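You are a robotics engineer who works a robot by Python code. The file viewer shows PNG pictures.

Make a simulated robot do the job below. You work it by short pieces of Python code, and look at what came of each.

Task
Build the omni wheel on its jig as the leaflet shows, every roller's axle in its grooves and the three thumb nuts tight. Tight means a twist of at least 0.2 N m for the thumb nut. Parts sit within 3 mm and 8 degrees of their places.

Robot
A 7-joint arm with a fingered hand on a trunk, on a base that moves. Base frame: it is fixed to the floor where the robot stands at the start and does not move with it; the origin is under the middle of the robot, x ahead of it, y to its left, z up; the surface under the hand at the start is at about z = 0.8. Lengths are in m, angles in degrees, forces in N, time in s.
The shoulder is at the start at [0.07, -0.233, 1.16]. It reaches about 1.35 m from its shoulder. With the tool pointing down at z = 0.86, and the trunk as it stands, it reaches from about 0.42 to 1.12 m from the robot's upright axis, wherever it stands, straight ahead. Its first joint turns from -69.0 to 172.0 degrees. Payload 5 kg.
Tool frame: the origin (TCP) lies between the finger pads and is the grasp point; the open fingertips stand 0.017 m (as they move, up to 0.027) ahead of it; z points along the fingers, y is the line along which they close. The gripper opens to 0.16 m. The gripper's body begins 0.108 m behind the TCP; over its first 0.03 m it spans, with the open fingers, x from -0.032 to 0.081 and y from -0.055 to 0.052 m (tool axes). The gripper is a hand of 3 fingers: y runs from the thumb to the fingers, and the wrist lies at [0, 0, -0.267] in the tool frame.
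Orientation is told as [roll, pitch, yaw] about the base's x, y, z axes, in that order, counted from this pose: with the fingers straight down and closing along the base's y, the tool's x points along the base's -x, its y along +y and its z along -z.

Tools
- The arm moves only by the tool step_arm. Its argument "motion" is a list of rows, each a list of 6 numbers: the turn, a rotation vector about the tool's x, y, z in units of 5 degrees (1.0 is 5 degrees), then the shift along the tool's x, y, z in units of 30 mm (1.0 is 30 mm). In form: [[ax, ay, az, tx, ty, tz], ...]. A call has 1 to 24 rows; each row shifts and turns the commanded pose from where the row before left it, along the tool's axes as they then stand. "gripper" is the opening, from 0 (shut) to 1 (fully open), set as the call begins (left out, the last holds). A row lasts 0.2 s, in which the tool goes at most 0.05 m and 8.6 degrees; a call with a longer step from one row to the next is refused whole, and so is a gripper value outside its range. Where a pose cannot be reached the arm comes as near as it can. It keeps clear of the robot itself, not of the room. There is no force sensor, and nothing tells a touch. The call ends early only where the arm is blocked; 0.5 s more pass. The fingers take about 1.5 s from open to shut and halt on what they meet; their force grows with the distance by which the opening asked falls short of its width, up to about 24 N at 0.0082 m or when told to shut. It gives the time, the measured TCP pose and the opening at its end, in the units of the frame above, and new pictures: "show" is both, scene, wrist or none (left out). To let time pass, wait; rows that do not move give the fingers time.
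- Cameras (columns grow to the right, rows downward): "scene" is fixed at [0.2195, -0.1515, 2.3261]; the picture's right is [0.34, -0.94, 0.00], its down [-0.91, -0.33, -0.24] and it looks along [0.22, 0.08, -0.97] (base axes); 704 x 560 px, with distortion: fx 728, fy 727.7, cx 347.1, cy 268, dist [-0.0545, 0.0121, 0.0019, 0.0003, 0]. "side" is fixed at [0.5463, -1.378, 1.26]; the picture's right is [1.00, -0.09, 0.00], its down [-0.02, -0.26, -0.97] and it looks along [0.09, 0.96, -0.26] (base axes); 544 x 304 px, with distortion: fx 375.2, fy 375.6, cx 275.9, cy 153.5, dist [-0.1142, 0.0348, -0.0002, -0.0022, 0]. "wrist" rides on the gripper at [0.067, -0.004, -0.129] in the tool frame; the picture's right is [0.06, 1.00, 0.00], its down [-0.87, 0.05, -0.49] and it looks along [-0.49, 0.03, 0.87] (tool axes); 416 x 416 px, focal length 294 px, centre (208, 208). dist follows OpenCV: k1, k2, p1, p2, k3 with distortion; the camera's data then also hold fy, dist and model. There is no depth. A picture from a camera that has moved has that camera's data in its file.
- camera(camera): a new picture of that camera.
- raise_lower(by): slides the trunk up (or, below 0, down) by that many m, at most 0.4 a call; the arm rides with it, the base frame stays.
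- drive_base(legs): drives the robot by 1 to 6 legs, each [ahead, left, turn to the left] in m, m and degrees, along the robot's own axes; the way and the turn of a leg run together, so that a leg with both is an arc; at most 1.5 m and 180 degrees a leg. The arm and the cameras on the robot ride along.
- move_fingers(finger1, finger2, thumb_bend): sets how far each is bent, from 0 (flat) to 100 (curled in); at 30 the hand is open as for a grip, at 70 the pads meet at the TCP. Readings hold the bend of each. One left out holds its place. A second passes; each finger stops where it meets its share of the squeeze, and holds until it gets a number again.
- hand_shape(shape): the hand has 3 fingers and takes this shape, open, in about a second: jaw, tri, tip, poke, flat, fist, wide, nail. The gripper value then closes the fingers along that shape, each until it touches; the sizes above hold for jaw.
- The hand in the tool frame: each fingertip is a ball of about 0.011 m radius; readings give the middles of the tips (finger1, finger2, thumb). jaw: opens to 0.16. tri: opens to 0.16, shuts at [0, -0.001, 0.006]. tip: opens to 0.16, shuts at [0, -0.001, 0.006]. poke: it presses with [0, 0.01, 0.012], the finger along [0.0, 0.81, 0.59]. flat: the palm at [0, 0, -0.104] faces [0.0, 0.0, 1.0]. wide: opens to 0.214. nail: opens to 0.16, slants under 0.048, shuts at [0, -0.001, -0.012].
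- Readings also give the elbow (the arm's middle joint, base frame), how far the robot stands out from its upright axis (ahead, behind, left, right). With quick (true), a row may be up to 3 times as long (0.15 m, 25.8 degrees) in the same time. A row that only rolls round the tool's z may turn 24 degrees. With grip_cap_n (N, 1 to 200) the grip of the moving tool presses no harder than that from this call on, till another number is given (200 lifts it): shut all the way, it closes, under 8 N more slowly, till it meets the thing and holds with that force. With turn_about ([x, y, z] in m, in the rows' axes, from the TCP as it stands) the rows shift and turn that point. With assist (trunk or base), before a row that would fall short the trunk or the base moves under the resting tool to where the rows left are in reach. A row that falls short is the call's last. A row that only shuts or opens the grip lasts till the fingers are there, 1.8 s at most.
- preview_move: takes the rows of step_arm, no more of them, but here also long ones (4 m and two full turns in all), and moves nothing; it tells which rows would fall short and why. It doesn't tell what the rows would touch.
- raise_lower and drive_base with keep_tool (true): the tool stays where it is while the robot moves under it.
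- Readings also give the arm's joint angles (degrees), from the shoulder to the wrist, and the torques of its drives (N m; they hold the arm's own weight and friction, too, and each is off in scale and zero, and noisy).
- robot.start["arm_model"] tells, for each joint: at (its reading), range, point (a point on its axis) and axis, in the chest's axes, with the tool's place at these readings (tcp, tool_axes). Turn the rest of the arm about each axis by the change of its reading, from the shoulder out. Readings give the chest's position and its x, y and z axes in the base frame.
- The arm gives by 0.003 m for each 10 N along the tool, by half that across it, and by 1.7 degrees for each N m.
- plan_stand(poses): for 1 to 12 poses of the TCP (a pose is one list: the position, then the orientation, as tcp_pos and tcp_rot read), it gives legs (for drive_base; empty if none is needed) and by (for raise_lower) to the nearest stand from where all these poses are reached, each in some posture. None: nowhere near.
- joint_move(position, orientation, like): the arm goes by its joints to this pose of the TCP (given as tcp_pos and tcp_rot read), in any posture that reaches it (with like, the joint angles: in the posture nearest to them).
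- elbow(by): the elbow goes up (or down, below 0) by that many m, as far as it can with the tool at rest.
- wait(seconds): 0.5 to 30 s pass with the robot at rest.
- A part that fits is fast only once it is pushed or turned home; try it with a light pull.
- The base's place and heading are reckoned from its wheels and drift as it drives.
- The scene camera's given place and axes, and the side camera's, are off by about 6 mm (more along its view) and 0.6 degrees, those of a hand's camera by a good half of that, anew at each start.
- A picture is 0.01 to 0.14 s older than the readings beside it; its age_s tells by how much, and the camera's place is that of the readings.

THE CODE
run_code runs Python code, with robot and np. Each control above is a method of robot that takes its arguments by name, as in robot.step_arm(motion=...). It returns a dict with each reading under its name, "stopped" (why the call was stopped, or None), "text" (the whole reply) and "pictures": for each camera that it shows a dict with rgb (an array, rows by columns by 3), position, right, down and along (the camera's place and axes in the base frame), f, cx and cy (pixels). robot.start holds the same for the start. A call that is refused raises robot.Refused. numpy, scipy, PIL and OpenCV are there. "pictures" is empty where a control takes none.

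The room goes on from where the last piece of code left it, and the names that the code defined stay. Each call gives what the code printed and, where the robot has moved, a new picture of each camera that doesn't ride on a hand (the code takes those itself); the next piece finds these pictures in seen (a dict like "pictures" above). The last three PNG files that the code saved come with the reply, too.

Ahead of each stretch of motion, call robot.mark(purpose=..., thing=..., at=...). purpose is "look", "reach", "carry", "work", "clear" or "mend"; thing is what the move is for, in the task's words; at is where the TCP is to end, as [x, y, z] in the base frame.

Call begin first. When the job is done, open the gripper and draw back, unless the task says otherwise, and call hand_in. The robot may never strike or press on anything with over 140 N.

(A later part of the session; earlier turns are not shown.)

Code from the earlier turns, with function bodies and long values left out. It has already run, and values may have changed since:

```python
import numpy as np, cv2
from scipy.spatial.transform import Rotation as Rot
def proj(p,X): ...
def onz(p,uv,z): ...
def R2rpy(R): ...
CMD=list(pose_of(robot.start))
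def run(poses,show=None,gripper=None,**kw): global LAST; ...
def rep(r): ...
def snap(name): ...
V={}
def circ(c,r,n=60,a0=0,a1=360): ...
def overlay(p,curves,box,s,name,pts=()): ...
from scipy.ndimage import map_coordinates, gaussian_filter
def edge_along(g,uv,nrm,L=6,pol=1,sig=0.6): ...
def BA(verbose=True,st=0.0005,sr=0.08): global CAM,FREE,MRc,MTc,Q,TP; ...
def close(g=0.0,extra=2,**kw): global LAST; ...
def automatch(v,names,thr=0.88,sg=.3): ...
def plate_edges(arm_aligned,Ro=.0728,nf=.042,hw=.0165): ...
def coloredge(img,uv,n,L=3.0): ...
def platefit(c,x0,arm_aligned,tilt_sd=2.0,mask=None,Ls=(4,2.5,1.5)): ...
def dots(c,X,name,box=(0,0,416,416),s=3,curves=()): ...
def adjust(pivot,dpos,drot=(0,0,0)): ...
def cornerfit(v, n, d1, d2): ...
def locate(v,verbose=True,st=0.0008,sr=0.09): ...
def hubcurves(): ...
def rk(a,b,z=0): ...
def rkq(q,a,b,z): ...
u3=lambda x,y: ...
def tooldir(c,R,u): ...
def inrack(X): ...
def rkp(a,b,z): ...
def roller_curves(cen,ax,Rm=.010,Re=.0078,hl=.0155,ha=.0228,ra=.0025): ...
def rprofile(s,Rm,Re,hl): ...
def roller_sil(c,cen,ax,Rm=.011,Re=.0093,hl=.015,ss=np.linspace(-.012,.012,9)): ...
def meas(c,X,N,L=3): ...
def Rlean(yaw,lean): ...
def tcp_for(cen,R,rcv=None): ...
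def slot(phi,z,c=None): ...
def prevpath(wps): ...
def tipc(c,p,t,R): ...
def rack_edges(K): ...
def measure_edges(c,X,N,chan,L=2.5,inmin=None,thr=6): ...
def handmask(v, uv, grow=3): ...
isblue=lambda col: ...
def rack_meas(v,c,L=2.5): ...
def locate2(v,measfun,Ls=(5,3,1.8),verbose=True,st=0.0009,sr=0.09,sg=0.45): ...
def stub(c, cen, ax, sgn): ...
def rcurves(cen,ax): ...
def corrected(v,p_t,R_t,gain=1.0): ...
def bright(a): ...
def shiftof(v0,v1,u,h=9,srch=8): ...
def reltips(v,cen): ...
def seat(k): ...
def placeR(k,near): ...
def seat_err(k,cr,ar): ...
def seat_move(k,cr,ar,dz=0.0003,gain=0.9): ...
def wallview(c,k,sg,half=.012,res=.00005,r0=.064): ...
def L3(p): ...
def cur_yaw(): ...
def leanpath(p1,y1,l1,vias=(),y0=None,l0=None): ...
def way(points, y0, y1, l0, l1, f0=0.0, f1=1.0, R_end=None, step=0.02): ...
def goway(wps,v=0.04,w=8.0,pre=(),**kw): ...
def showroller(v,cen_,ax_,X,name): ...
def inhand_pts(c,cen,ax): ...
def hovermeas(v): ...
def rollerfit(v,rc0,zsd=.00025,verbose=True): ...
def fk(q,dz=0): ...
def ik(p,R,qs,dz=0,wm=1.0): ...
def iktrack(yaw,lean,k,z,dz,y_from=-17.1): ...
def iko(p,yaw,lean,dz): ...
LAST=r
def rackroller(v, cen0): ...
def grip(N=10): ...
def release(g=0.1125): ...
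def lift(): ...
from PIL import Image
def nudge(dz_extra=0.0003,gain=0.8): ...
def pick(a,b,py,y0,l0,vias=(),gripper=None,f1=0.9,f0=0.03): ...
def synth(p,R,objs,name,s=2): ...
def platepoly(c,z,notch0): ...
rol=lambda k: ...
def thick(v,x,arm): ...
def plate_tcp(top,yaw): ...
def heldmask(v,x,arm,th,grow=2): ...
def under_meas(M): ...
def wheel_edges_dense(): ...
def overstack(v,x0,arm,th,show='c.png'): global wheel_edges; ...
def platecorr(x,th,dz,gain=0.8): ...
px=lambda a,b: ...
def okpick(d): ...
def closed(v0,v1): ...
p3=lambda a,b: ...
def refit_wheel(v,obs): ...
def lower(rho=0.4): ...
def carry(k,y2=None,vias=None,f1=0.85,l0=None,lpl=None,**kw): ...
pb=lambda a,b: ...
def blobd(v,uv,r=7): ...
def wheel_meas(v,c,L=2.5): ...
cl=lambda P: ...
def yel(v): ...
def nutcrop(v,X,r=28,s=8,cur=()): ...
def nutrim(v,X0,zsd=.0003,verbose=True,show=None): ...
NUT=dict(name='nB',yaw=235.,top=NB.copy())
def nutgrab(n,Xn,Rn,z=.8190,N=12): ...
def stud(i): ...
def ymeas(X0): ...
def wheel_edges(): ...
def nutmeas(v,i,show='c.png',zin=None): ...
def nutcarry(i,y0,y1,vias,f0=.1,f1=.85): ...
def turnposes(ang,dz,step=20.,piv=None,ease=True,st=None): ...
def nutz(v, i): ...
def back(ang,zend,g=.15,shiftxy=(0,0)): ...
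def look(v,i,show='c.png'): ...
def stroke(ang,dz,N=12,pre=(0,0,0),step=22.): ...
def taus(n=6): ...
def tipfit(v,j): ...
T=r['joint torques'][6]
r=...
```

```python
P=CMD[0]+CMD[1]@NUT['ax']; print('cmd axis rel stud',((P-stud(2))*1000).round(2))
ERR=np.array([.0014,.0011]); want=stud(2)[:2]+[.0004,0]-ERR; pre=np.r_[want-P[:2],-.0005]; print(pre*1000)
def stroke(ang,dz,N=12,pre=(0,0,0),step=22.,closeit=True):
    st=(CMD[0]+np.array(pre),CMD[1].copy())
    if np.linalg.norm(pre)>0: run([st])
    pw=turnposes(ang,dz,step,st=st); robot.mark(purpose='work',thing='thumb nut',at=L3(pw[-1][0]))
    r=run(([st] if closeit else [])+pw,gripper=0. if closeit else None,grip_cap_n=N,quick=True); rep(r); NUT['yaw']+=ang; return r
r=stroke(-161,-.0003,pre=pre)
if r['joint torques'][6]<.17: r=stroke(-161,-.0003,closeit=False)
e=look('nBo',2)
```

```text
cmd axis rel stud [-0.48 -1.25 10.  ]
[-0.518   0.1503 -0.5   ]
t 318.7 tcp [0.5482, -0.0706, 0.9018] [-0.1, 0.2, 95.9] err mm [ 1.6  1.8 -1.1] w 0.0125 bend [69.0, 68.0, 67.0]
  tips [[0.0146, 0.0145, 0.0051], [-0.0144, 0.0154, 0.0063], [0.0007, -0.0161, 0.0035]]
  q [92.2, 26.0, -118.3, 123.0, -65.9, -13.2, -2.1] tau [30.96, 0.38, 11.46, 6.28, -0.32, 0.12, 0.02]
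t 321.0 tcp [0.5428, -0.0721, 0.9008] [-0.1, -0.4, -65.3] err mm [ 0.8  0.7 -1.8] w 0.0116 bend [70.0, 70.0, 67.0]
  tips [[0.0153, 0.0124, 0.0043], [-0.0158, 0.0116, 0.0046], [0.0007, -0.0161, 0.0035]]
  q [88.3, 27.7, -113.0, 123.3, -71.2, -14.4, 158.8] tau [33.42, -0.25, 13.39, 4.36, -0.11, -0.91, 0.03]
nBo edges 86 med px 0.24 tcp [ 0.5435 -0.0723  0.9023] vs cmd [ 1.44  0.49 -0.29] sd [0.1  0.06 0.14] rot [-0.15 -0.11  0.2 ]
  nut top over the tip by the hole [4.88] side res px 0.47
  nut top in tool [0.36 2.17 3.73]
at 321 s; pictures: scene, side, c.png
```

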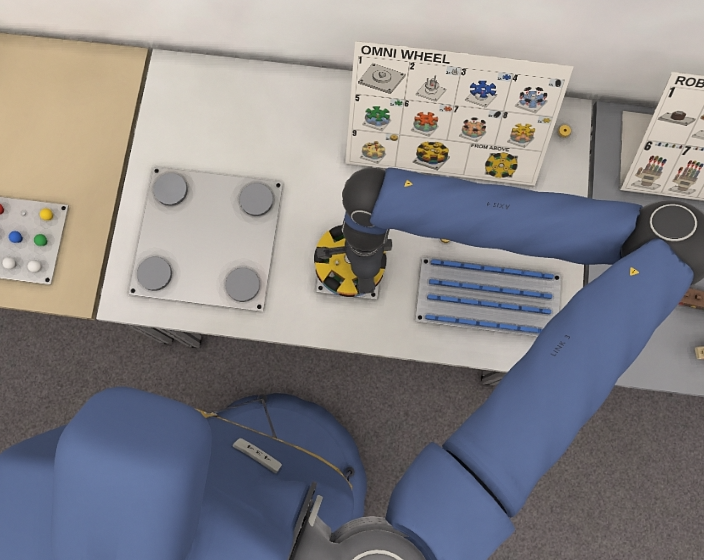

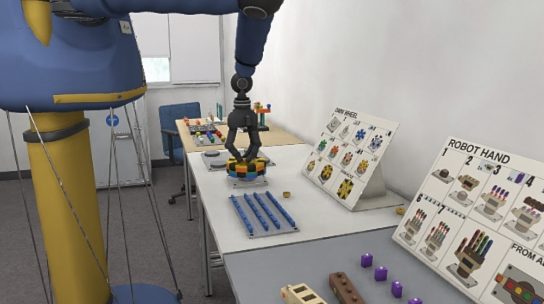

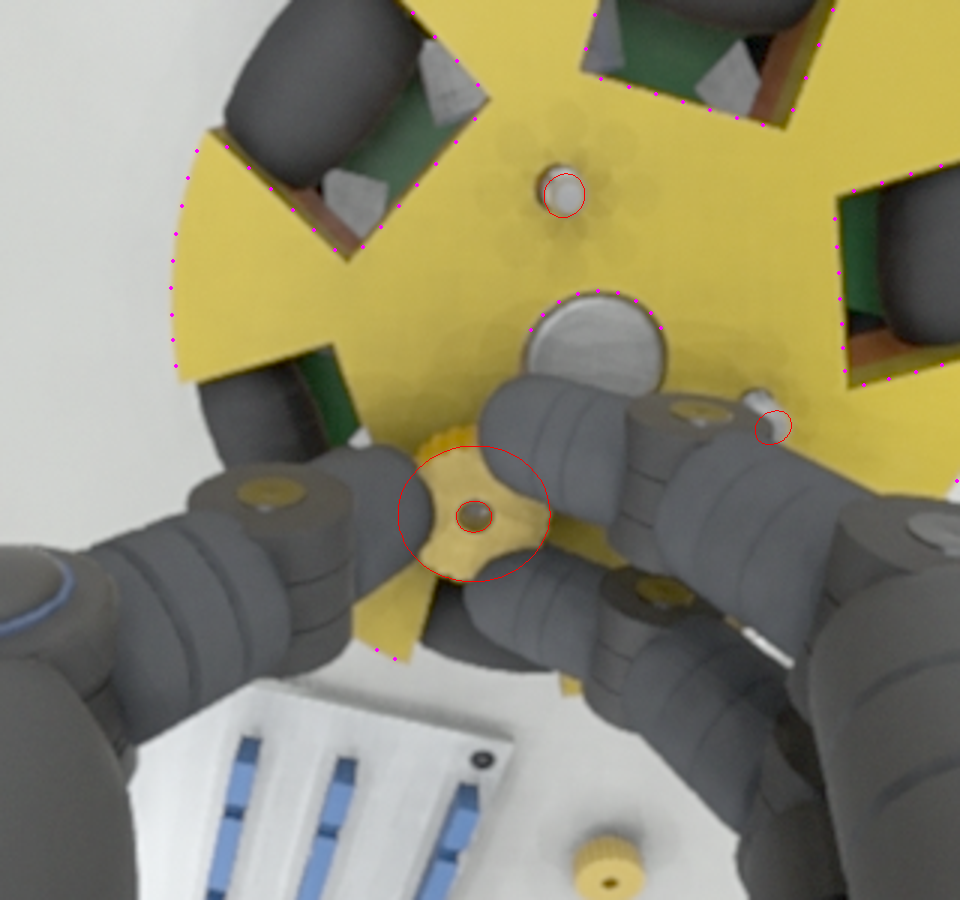

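```python
r=back(322,.9028,g=.17); e=look('nBp',2,show='b.png'); print(tipfit('nBp',0).round(2),tipfit('nBp',1).round(2))
r=stroke(-66,-.0002,N=20)
n=1
while r['joint torques'][6]<.17 and n<4:
    r=stroke(-64,-.0001,N=20,closeit=False); n+=1
print(n,NUT['yaw']); e=look('nBq',2)
```

```text
t 325.9 tcp [0.5436, -0.0693, 0.9023] [0.2, -0.2, -103.0] err mm [ 1.5  2.  -0.5] w 0.0285 bend [63.0, 63.0, 63.0]
  tips [[0.0152, 0.0242, 0.0065], [-0.0149, 0.0236, 0.0058], [-0.0004, -0.0264, 0.0042]]
  q [102.2, 19.4, -131.8, 124.2, -52.4, -10.2, -159.9] tau [31.4, -0.17, 10.54, 4.36, 0.13, 0.07, 0.07]
nBp edges 98 med px 0.16 tcp [ 0.5435 -0.0711  0.9027] vs cmd [ 1.33  0.2  -0.09] sd [0.07 0.06 0.1 ] rot [ 0.02 -0.13  0.05]
  nut top over the tip by the hole [4.56] side res px 0.41
  nut top in tool [0.41 1.76 4.45]
[ 0.6  -0.06] [0.83 0.34]
t 328.1 tcp [0.5445, -0.0676, 0.901] [0.5, 0.3, -169.2] err mm [ 0.3  2.3 -1.6] w 0.0133 bend [69.0, 69.0, 67.0]
  tips [[0.0142, 0.0142, 0.0049], [-0.0153, 0.0147, 0.0053], [0.0002, -0.0163, 0.0032]]
  q [98.0, 22.0, -126.2, 123.6, -58.4, -11.7, -94.6] tau [33.16, 0.38, 11.5, 3.66, -0.27, -0.74, 0.08]
t 329.0 tcp [0.5473, -0.0703, 0.901] [0.0, 0.2, 126.9] err mm [ 0.9  0.8 -1.5] w 0.0132 bend [69.0, 69.0, 67.0]
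  tips [[0.0142, 0.0142, 0.0049], [-0.0153, 0.0147, 0.0053], [0.0002, -0.0163, 0.0032]]
  q [94.7, 24.6, -121.6, 123.1, -62.7, -12.2, -32.5] tau [31.33, 0.26, 9.94, 4.41, -0.93, -0.43, 0.0]
t 330.2 tcp [0.5472, -0.0729, 0.9025] [-0.1, 0.3, 63.0] err mm [1.  0.7 0.1] w 0.0103 bend [70.0, 69.0, 68.0]
  tips [[0.0147, 0.0118, 0.0051], [-0.014, 0.0131, 0.005], [0.0002, -0.0146, 0.0032]]
  q [92.4, 26.2, -118.2, 123.2, -66.2, -13.0, 30.9] tau [30.12, 0.94, 11.45, 5.33, 0.01, 0.24, -0.02]
t 331.2 tcp [0.5447, -0.0739, 0.9017] [-0.3, -0.2, -1.1] err mm [ 0.9  0.6 -0.6] w 0.0104 bend [70.0, 69.0, 68.0]
  tips [[0.0147, 0.0118, 0.0051], [-0.014, 0.0131, 0.005], [0.0002, -0.0146, 0.0032]]
  q [88.9, 27.7, -114.0, 123.2, -70.2, -14.3, 94.6] tau [31.44, -0.21, 13.82, 5.12, 0.77, -0.28, 0.19]
4 -1
nBq edges 42 med px 0.15 tcp [ 0.5441 -0.075   0.9026] vs cmd [ 0.24 -0.49  0.34] sd [0.11 0.11 0.15] rot [-0.09 -0.06 -0.15]
  nut top over the tip by the hole [2.2] side res px 1.48
  nut top in tool [-1.11  3.95  6.72]
at 331 s; pictures: scene, side, b.png, c.png
```

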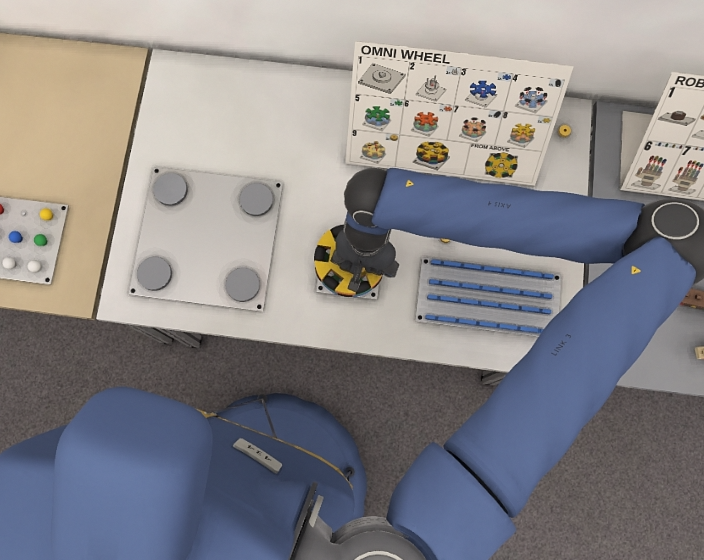

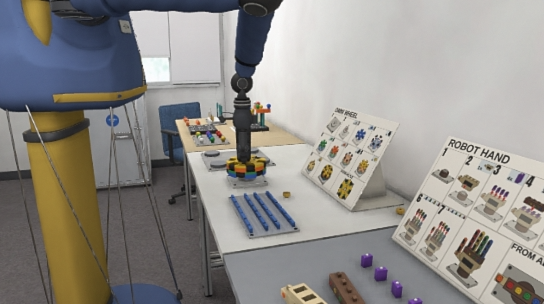

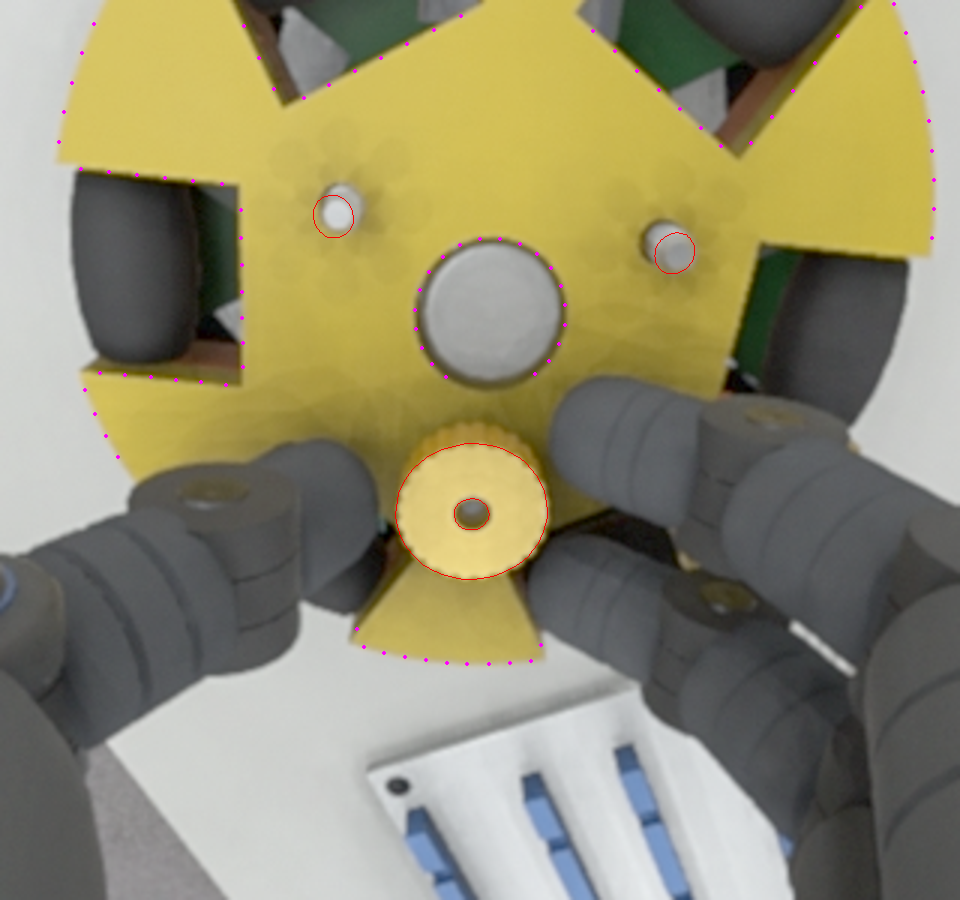

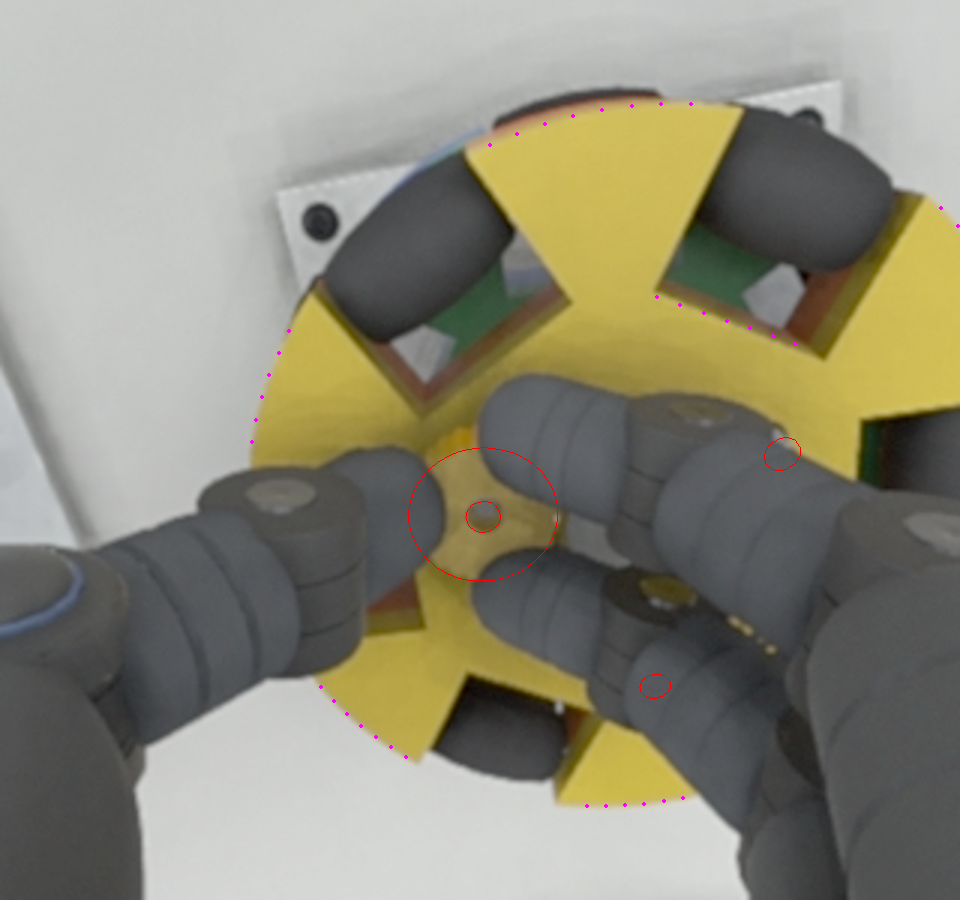

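```python
def taus(n=4):
    T=np.array([robot.wait(seconds=.5)['joint torques'] for j in range(n)]); print('  tau7',T[:,6].round(2),'mean',T[:,6].mean().round(3)); return T[:,6].mean()
T=taus(2)
if T<.2:
    r=stroke(-66,-.0001,N=20,closeit=False); T=taus(2)
e=look('nBr',2)
```

```text
tau7 [0.18 0.11] mean 0.145
t 333.3 tcp [0.5414, -0.0722, 0.9024] [0.1, -0.1, -67.0] err mm [-0.6  0.5  0.2] w 0.0083 bend [72.0, 70.0, 68.0]
  tips [[0.0141, 0.008, 0.0037], [-0.014, 0.0131, 0.005], [-0.0002, -0.0132, 0.003]]
  q [86.3, 28.6, -110.2, 123.4, -73.5, -14.9, 160.3] tau [31.86, 0.62, 13.57, 4.96, 0.11, -1.4, -0.07]
  tau7 [0.   0.15] mean 0.075
nBr edges 88 med px 0.19 tcp [ 0.5402 -0.0716  0.9023] vs cmd [-1.78  1.13  0.08] sd [0.11 0.07 0.16] rot [ 0.19 -1.81 -0.22]
  nut top over the tip by the hole [18.75] side res px 9.22
  nut top in tool [ -1.63   5.14 -10.02]
at 334 s; pictures: scene, side, c.png
```

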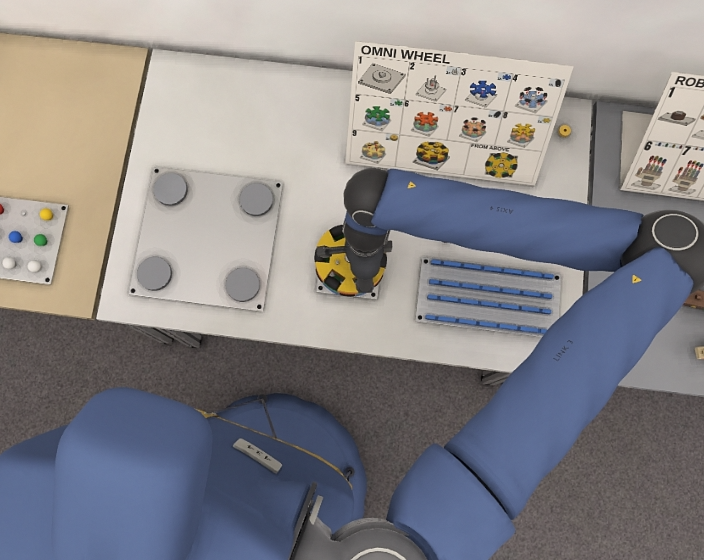

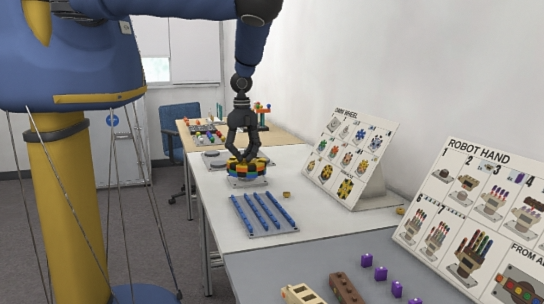

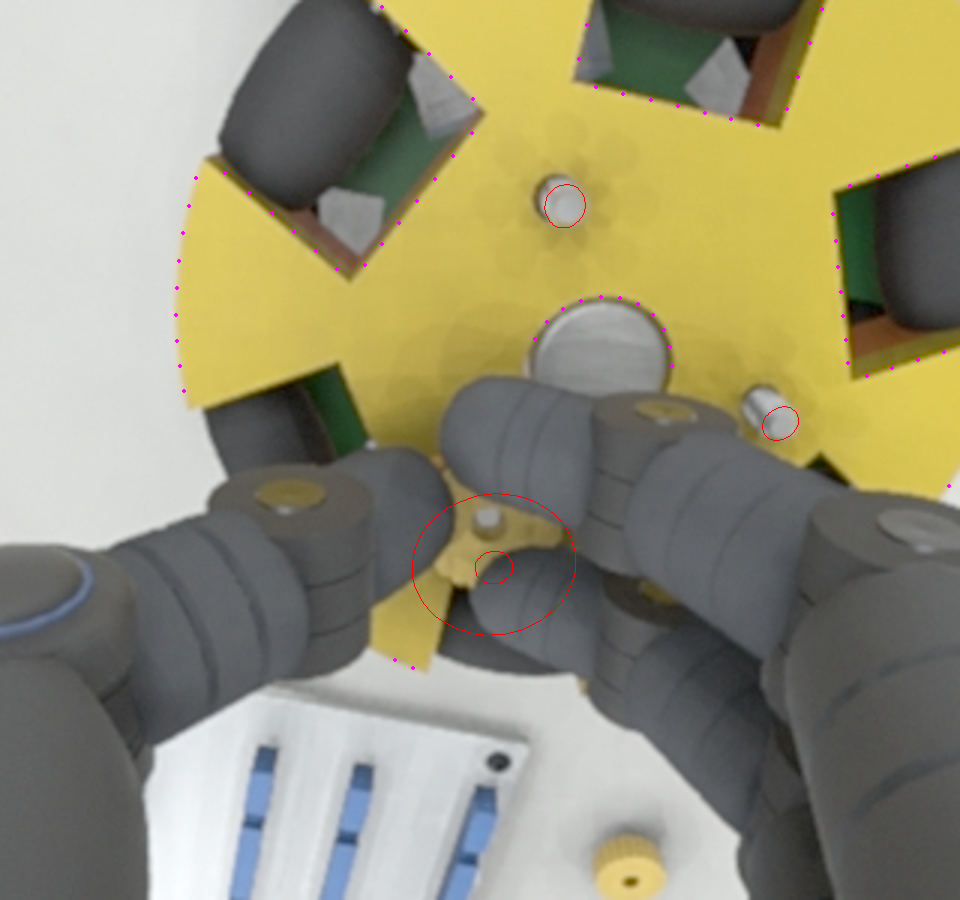

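```python
NUT['h']=.004
r=back(324,.9032,g=.17); e=look('nBs',2); print(tipfit('nBs',0).round(2),tipfit('nBs',1).round(2))
def nutzoom(vs,i,name='b.png',h=.004):
    ims=[]
    for v in vs:
        c=dict(CAM[v]); c['rgb']=bright(c['rgb']); X=stud(i)+[0,0,h]; u=proj(c,X)[0]; b=(int(u[0]-36),int(u[1]-42),int(u[0]+36),int(u[1]+32))
        ims.append(np.array(overlay(c,[circ(X,.013),circ(X,.003),circ(X-[0,0,.010],.013)],b,8,None)))
    Image.fromarray(np.hstack(ims)).save(name)
nutzoom(['nBn','nBp','nBs'],2)
```

```text
t 339.4 tcp [0.5434, -0.0702, 0.9036] [0.2, -0.2, -103.0] err mm [1.3 1.1 0.4] w 0.0269 bend [63.0, 63.0, 63.0]
  tips [[0.015, 0.0241, 0.0056], [-0.0153, 0.024, 0.0065], [-0.0003, -0.0251, 0.0052]]
  q [100.7, 20.8, -129.1, 124.3, -55.2, -10.5, -160.3] tau [30.99, -0.7, 10.67, 4.33, 0.2, -0.01, 0.01]
nBs edges 101 med px 0.18 tcp [ 0.5434 -0.0703  0.9045] vs cmd [1.25 0.98 1.34] sd [0.08 0.06 0.11] rot [-0.02 -0.15 -1.02]
  nut top over the tip by the hole [4.15] side res px 0.39
  nut top in tool [-0.28  2.01  6.7 ]
[0.57 0.03] [0.85 0.32]
at 339 s; pictures: scene, side, c.png, b.png
```

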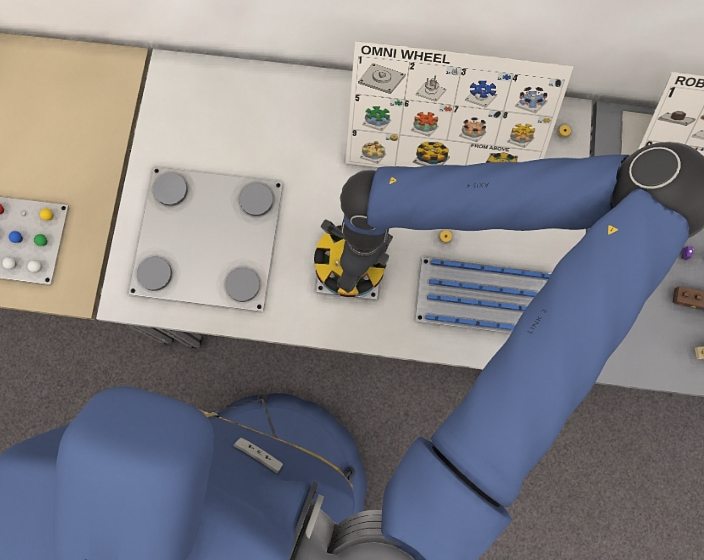

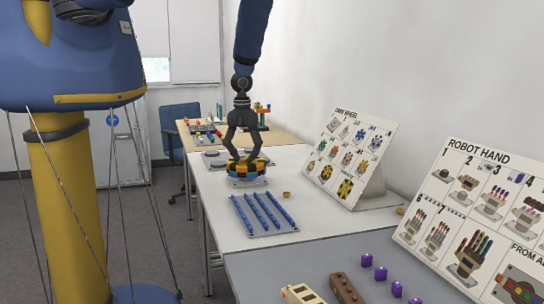

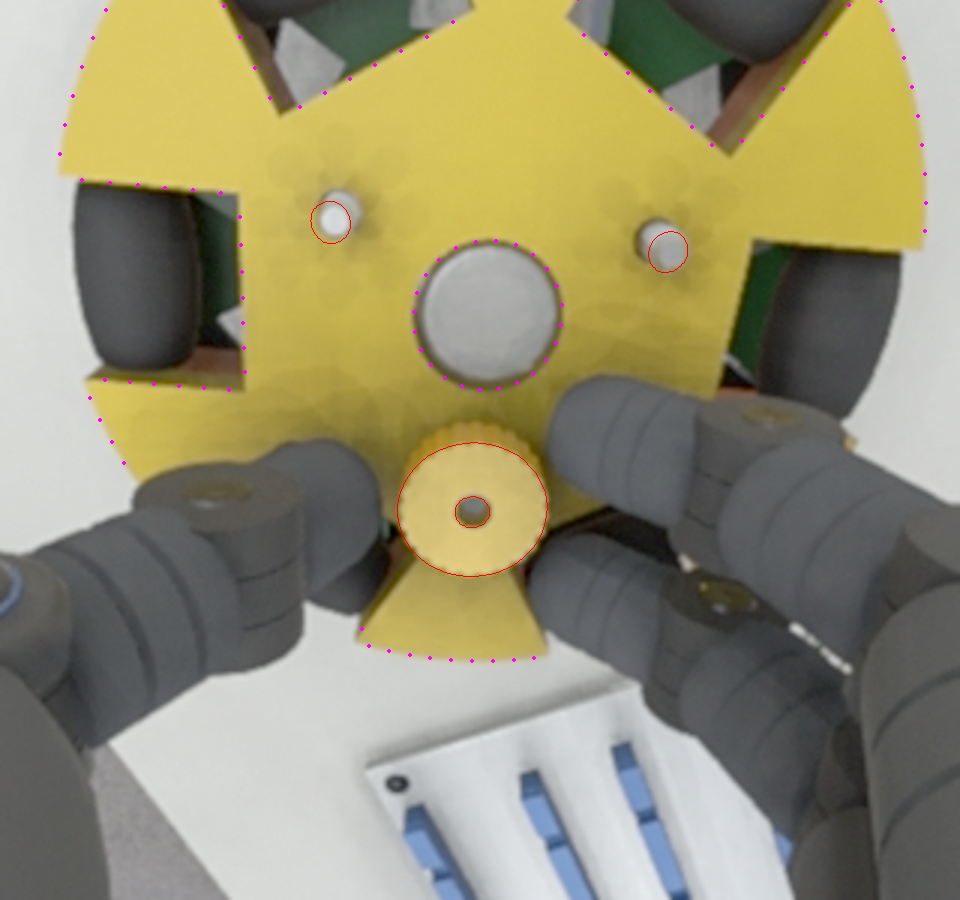

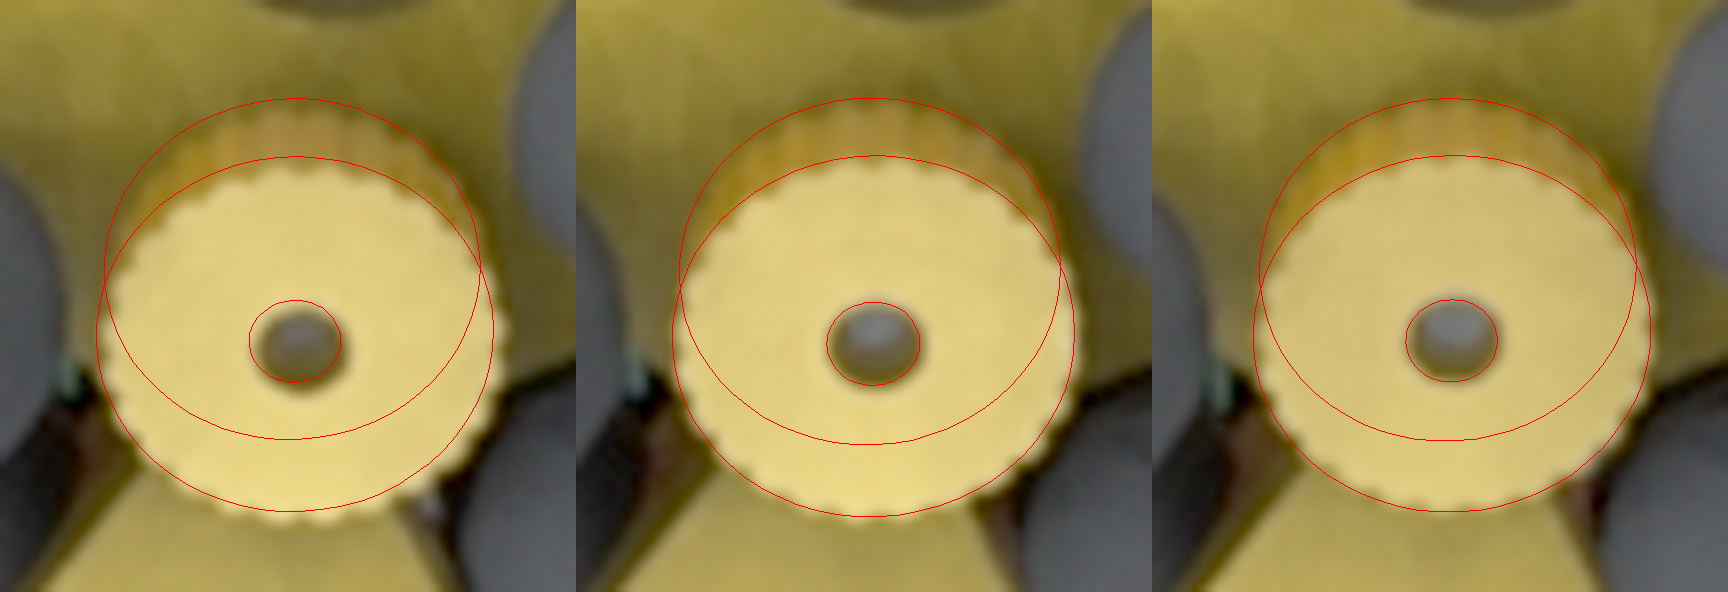

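```python
robot.mark(purpose='work',thing='thumb nut',at=L3(CMD[0]-[0,0,.004]))
q=CMD[0]-[0,0,.004]; Rq=CMD[1].copy()
r=run([(q+[0,0,d],Rq) for d in (.002,0)]); rep(r); e=look('nBt',2)
```

```text
t 340.1 tcp [0.5433, -0.0698, 0.9008] [0.1, -0.2, -103.1] err mm [1.2 1.5 1.6] w 0.0273 bend [63.0, 63.0, 63.0]
  tips [[0.015, 0.0241, 0.0056], [-0.0153, 0.024, 0.0065], [-0.0003, -0.0251, 0.0052]]
  q [100.5, 20.9, -129.2, 124.1, -55.1, -10.6, -160.5] tau [30.06, 0.09, 9.04, 4.46, 0.14, -0.17, -0.09]
nBt edges 98 med px 0.17 tcp [ 0.5432 -0.0698  0.9026] vs cmd [1.03 1.48 3.36] sd [0.08 0.07 0.11] rot [-0.04  0.03 -1.11]
  nut top over the tip by the hole [4.05] side res px 0.43
  nut top in tool [-0.71  2.37  4.81]
at 340 s; pictures: scene, side, c.png
```

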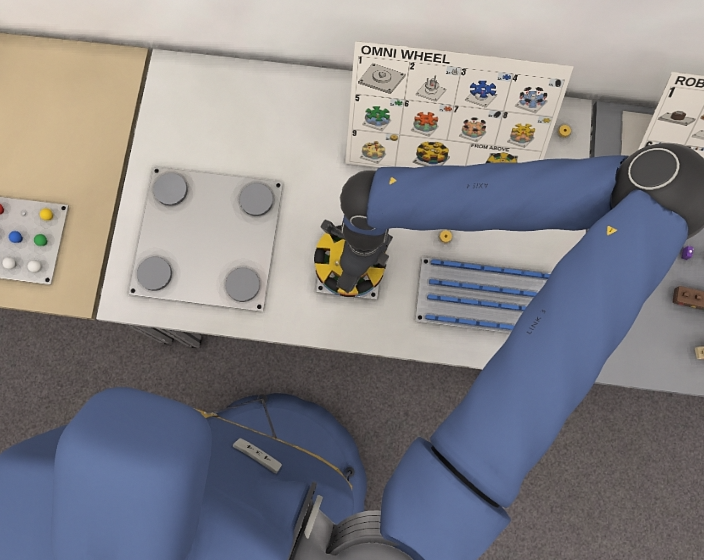

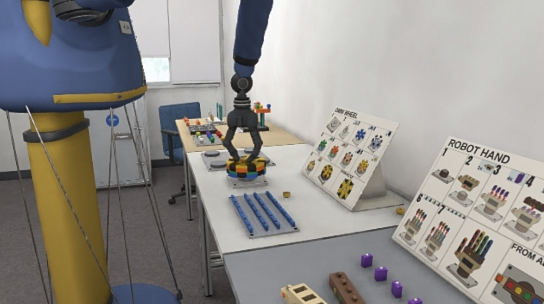

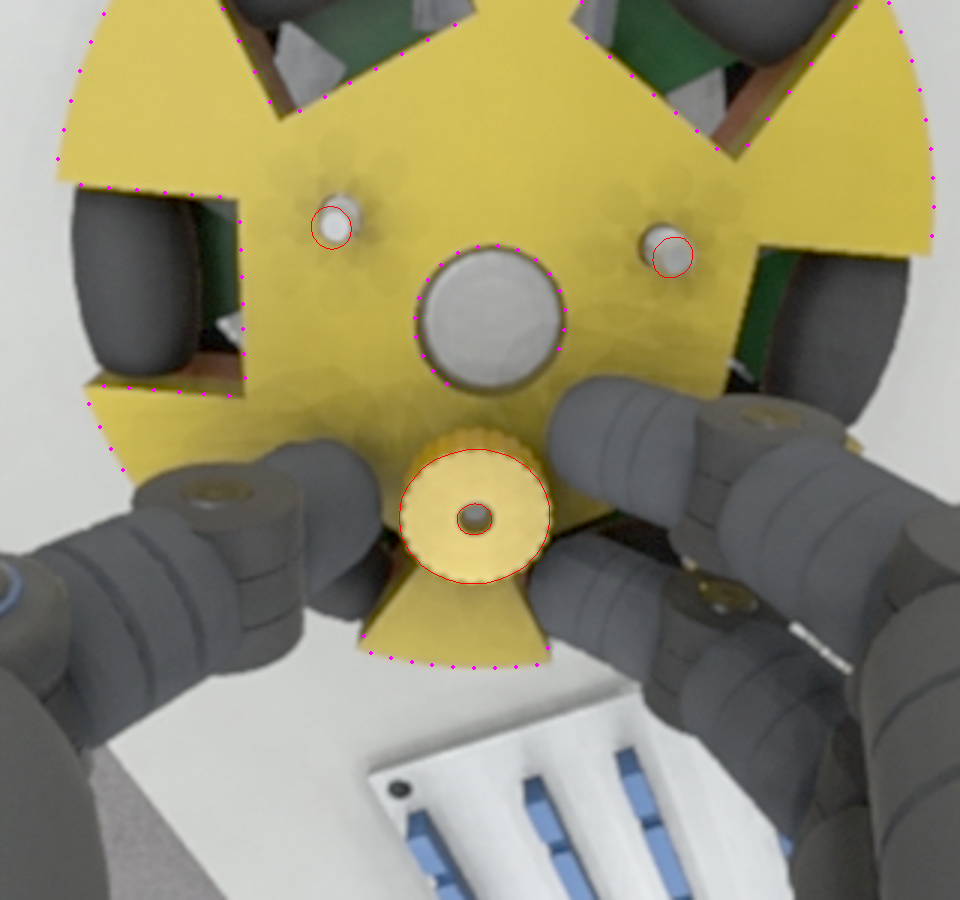

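```python
r=close(grip_cap_n=13,extra=0); rep(r)
st=(CMD[0]+[0,0,.0012],CMD[1].copy())
snap('nBu'); 
r=run(turnposes(-8,0,4.,st=st,piv=np.array([-.0006,.0025,0]))); rep(r); NUT['yaw']-=8; T=taus(2); snap('nBv')
r=run(turnposes(-8,0,4.,piv=np.array([-.0006,.0025,0]))); rep(r); NUT['yaw']-=8; T=taus(2); snap('nBw')
for v in ('nBu','nBv','nBw'): locate(v,False); locate2(v,ymeas(stud(2)+[0,0,.006]))
nutzoom(['nBu','nBv','nBw'],2)
```

```text
t 342.4 tcp [0.5431, -0.0694, 0.9013] [0.1, -0.1, -103.2] err mm [1.  1.9 2.1] w 0.0142 bend [66.0, 66.0, 67.0]
  tips [[0.015, 0.0181, 0.0073], [-0.0154, 0.0183, 0.0065], [-0.0001, -0.0189, 0.0048]]
  q [100.5, 21.0, -129.1, 124.1, -55.1, -10.5, -160.4] tau [28.62, 0.08, 8.43, 3.5, 0.12, -0.58, -0.13]
t 343.7 tcp [0.5435, -0.068, 0.901] [0.0, -0.2, -111.2] err mm [1.2 3.  0.6] w 0.0068 bend [70.0, 69.0, 68.0]
  tips [[0.0151, 0.0109, 0.0052], [-0.0155, 0.013, 0.0059], [0.0003, -0.0145, 0.0044]]
  q [99.9, 21.2, -128.4, 124.0, -56.0, -10.6, -152.3] tau [29.95, -0.54, 10.37, 4.06, 0.11, -0.58, -0.09]
  tau7 [-0.02 -0.01] mean -0.015
t 345.7 tcp [0.544, -0.0677, 0.9012] [0.5, 0.0, -119.0] err mm [1.5 3.  0.8] w 0.0077 bend [70.0, 69.0, 68.0]
  tips [[0.0159, 0.0111, 0.0055], [-0.0155, 0.013, 0.0059], [0.0001, -0.0157, 0.0044]]
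  q [99.5, 21.5, -127.7, 124.2, -56.8, -11.3, -144.4] tau [31.75, 1.1, 8.8, 4.38, -0.4, -0.06, -0.04]
  tau7 [0.06 0.06] mean 0.06
nBu edges 98 med px 0.19 tcp [ 0.543  -0.0698  0.9033] vs cmd [0.92 1.5  4.09] sd [0.09 0.07 0.11] rot [ 0.01  0.02 -0.59]
nBv edges 96 med px 0.22 tcp [ 0.5432 -0.0689  0.9024] vs cmd [0.89 2.1  2.  ] sd [0.08 0.07 0.11] rot [-0.05  0.02 -0.14]
nBw edges 111 med px 0.25 tcp [ 0.544  -0.0686  0.9023] vs cmd [1.51 2.11 1.89] sd [0.07 0.07 0.14] rot [-0.09 -0.38  0.81]
at 347 s; pictures: scene, side, b.png
```

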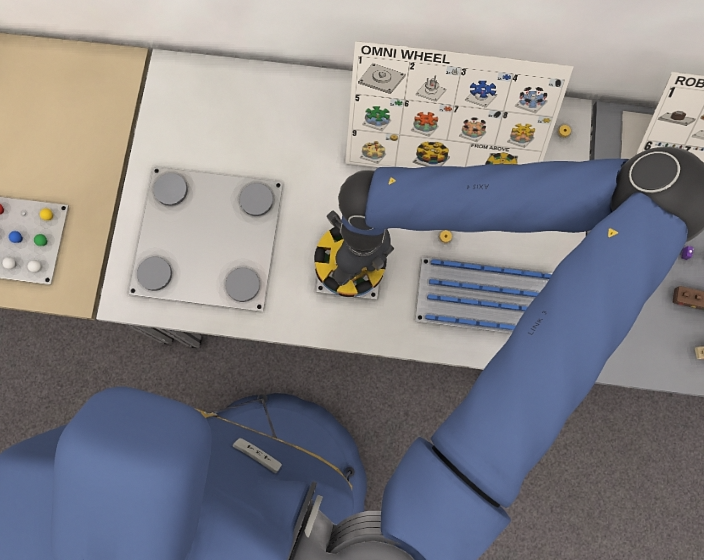

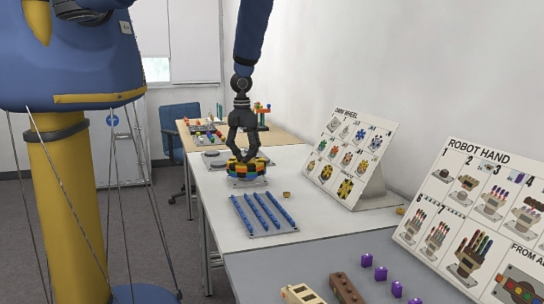

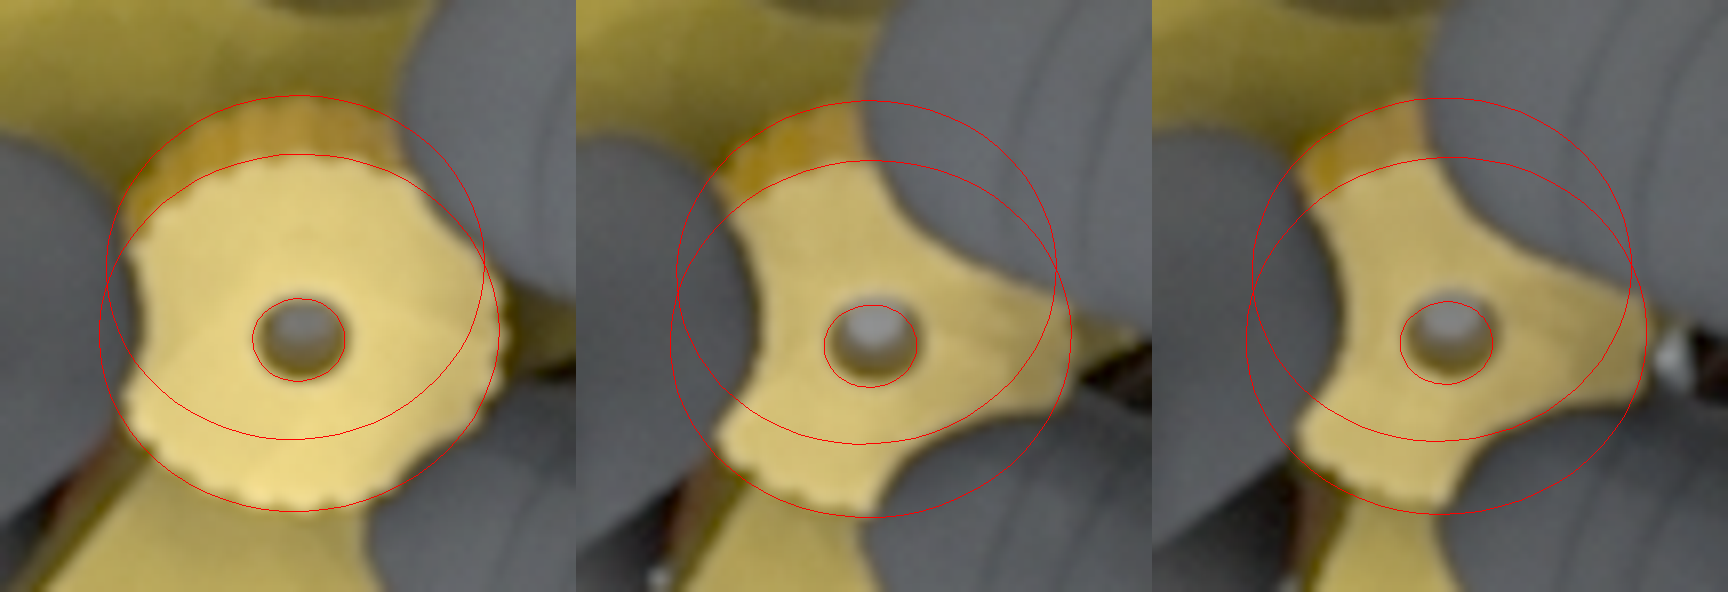

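```python
def knurl(v,i,h=.004,nt=None,rng=None):
    c=CAM[v]; a=V[v]['rgb'].astype(float); g=a[:,:,0]+a[:,:,1]; t,R=TP[v]; X=stud(i)+[0,0,h]
    # centre from the hole's rim
    u=proj(c,X)[0]; th=np.radians(np.arange(0,360,15)); dirs=np.c_[np.cos(th),np.sin(th)*.9]
    for it in range(2):
        e,st=edge_along(g,u+dirs*5.8,dirs/np.linalg.norm(dirs,axis=1)[:,None],L=2.5,pol=1,sig=.4); u=e.mean(0)
    X=np.ravel(onz(c,np.array([u]),X[2])); A=np.arange(0,360,1.); 
    P=lambda r_:np.array([X+R@[np.cos(b)*r_,np.sin(b)*r_,0] for b in np.radians(A)])
    s_=lambda r_,ch=g:map_coordinates(ch,proj(c,P(r_)).T[::-1],order=3)
    prof=(s_(.0124)+s_(.0127))/2; inner=s_(.0105); ok=(s_(.0115,a[:,:,0]-a[:,:,2])>40)&(s_(.0130,a[:,:,0]-a[:,:,2])>15)
    from scipy.ndimage import gaussian_filter1d, binary_erosion
    ok=binary_erosion(np.r_[ok,ok,ok],iterations=4)[360:720]
    d=(prof-gaussian_filter1d(prof,7,mode='wrap'))*ok
    if nt is None:
        F=[abs((d*np.exp(-1j*k*np.radians(A))).sum()) for k in range(16,45)]; return 16+int(np.argmax(F)),np.round(F)
    z=(d*np.exp(-1j*nt*np.radians(A))).sum(); return round(float(-np.degrees(np.angle(z))/nt%(360/nt)),2),round(float(abs(z)/max(ok.sum(),1)),2),int(ok.sum())
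print(knurl('nBp',2,.0046))
nt=knurl('nBs',2)[0]; print(nt)
for v in ('nBs','nBt','nBu','nBv','nBw'): print(v,knurl(v,2,nt=nt),R2rpy(TP[v][1])[2].round(2))
```

```text
(24, array([ 209.,  302.,  834.,  621.,  763.,  599.,   31.,  722., 6804.,  463.,  128.,  272.,  408.,  361.,  287.,  308.,  201.,  372.,  276.,   88.,  155.,
        166.,  242.,   57.,  205.,  116.,  114.,  219.,  212.]))
24
nBs (14.43, 14.99, 360) -104.02
nBt (14.45, 19.64, 360) -104.11
nBu (10.87, 17.63, 254) -103.59
nBv (13.81, 14.37, 121) -111.14
nBw (12.53, 11.08, 106) -118.19
at 347 s; pictures: none, as the robot has not moved
```

```python
NUT['ax']=np.array([-.0005,.0024,0])
def step(v,ang,i,dz=0.,stp=13.2,nw=1):
    pw=turnposes(ang,dz,stp,ease=False); r=run(pw,quick=True); NUT['yaw']+=ang
    T=[r['joint torques'][6]]+[robot.wait(seconds=.5)['joint torques'][6] for j in range(nw)]
    snap(v); locate(v,False); locate2(v,ymeas(stud(i)+[0,0,.006]),verbose=False); t,R=TP[v]
    rot=Rot.from_matrix(R@V[v]['cmd'][1].T).as_rotvec(degrees=True)
    print(v,'yaw',NUT['yaw'],'tau7',T,'knurl',knurl(v,i,nt=24),'tcp z',t[2].round(4),'wheel rot',(-rot).round(2),'tips',(np.array(r['fingertips'])*1000).round(1).tolist()); return np.mean(T)
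for j,v in enumerate(('nBx','nBy','nBz')):
    T=step(v,-52.5,2,dz=.0005 if j==0 else -.0001)
    if T>.15: break
nutzoom([x for x in ('nBx','nBy','nBz') if x in V],2)
```

```text
nBx yaw 188.5 tau7 [0.18, 0.03] knurl (11.65, 5.72, 48) tcp z 0.9031 wheel rot [ 0.02  0.1  -1.43] tips [[14.4, 3.6, 0.8], [-15.2, 13.8, 6.7], [-0.5, -14.1, 3.3]]
nBy yaw 136.0 tau7 [0.0, 0.11] knurl (0.0, 0.0, 0) tcp z 0.8976 wheel rot [0.25 1.9  0.18] tips [[15.5, -3.3, 0.3], [-14.5, 8.4, 5.2], [-0.2, -9.8, 2.3]]
nBz yaw 83.5 tau7 [-0.08, -0.02] knurl (0.0, 0.0, 0) tcp z 0.906 wheel rot [0.59 0.09 0.03] tips [[14.8, -4.9, -0.1], [-14.7, -1.0, 4.1], [-0.7, -1.1, 0.9]]
at 355 s; pictures: scene, side, b.png
```

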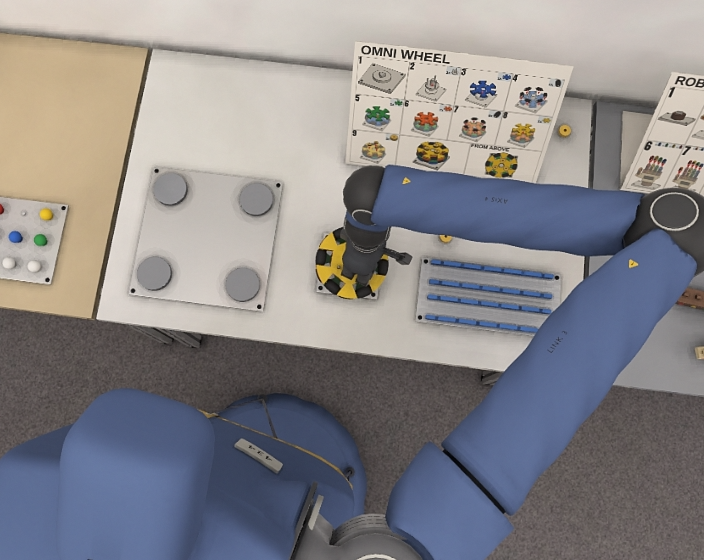

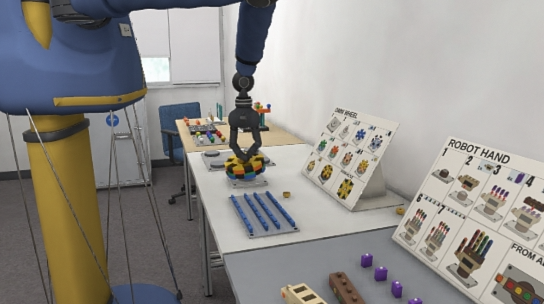

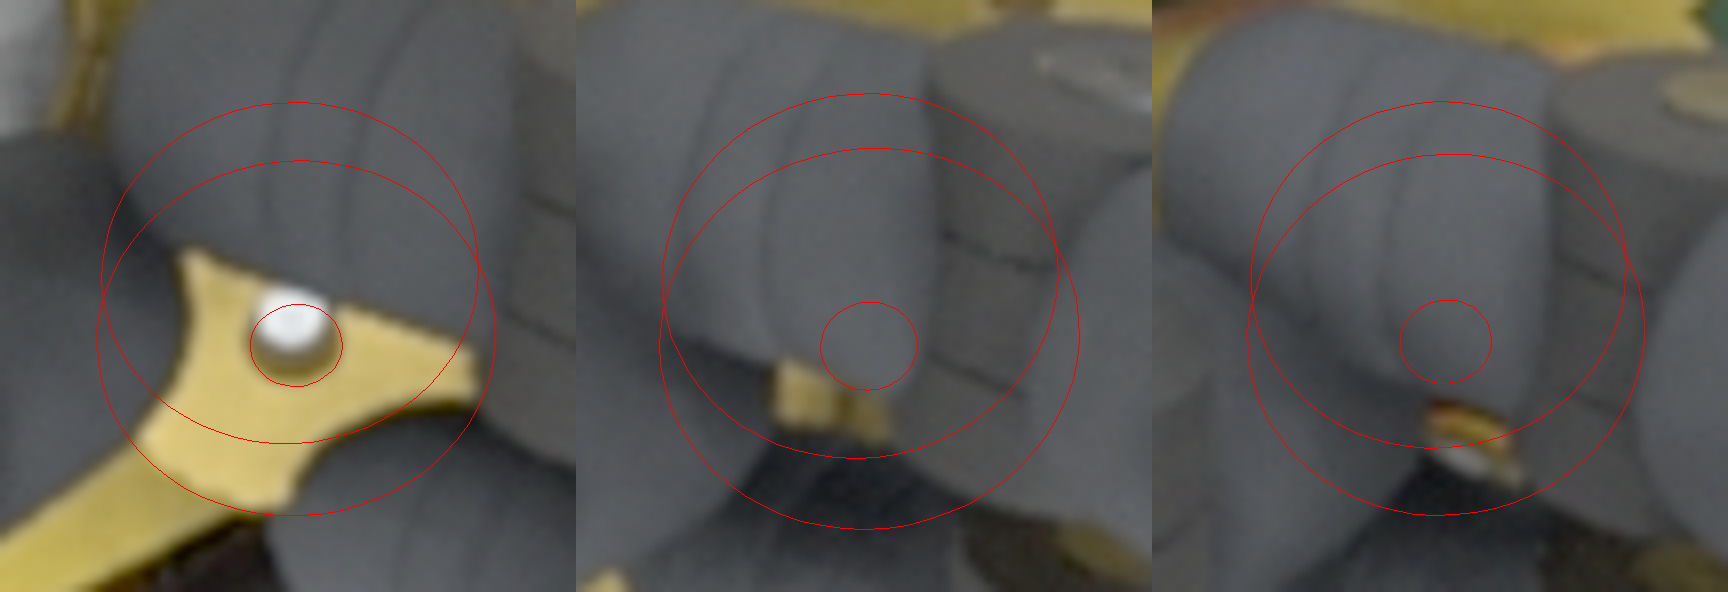

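```python
Image.fromarray(bright(V['nBz']['rgb'])).resize((832,832),Image.BICUBIC).save('c.png')
Image.fromarray(np.hstack([bright(V[v]['rgb']) for v in ('nBx','nBy')])).resize((1664,832),Image.BICUBIC).save('b.png')
a=Image.fromarray(seen['side']['rgb']).crop((205,125,295,200)).resize((900,750),Image.BICUBIC); b=Image.fromarray(seen['scene']['rgb']).crop((300,212,400,312)).resize((750,750),Image.BICUBIC)
Image.fromarray(np.hstack([np.array(a),np.array(b)])).save('a.png'); print(LAST['text'][:900]); print(CMD[0])
```

```text
time_s: 354.4
tcp_pos: [0.5494, -0.0727, 0.9038]
tcp_rot: [-0.1, 0.7, 83.4]
grip_width: 0.0
shape: tip
bend: [76.0, 74.0, 73.0]
fingertips: [[0.0148, -0.0049, -0.0001], [-0.0147, -0.001, 0.0041], [-0.0007, -0.0011, 0.0009]]
joint angles: [92.4, 26.4, -116.5, 123.5, -68.2, -12.1, 11.1]
joint torques: [25.06, -0.1, 9.81, 5.86, -0.06, 0.67, -0.08]
elbow: [0.5881, -0.4517, 1.4341]
joints allow a turn about the tool's z of: [160.0, -190.0]
trunk travel left (down, up): [-0.819, 0.121]
robot x, y, heading: [0.0003, 0.0025, -0.1]
stands out: [0.675, 0.28, 0.28, 0.548]
chest position: [0.0063, -0.0046, 1.429]
chest axes: [[1.0, 0.0, -0.0043], [0.0, 1.0, 0.0031], [0.0043, -0.0031, 1.0]]
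[ 0.5467 -0.0731  0.9007]
at 355 s; pictures: c.png, b.png, a.png
```

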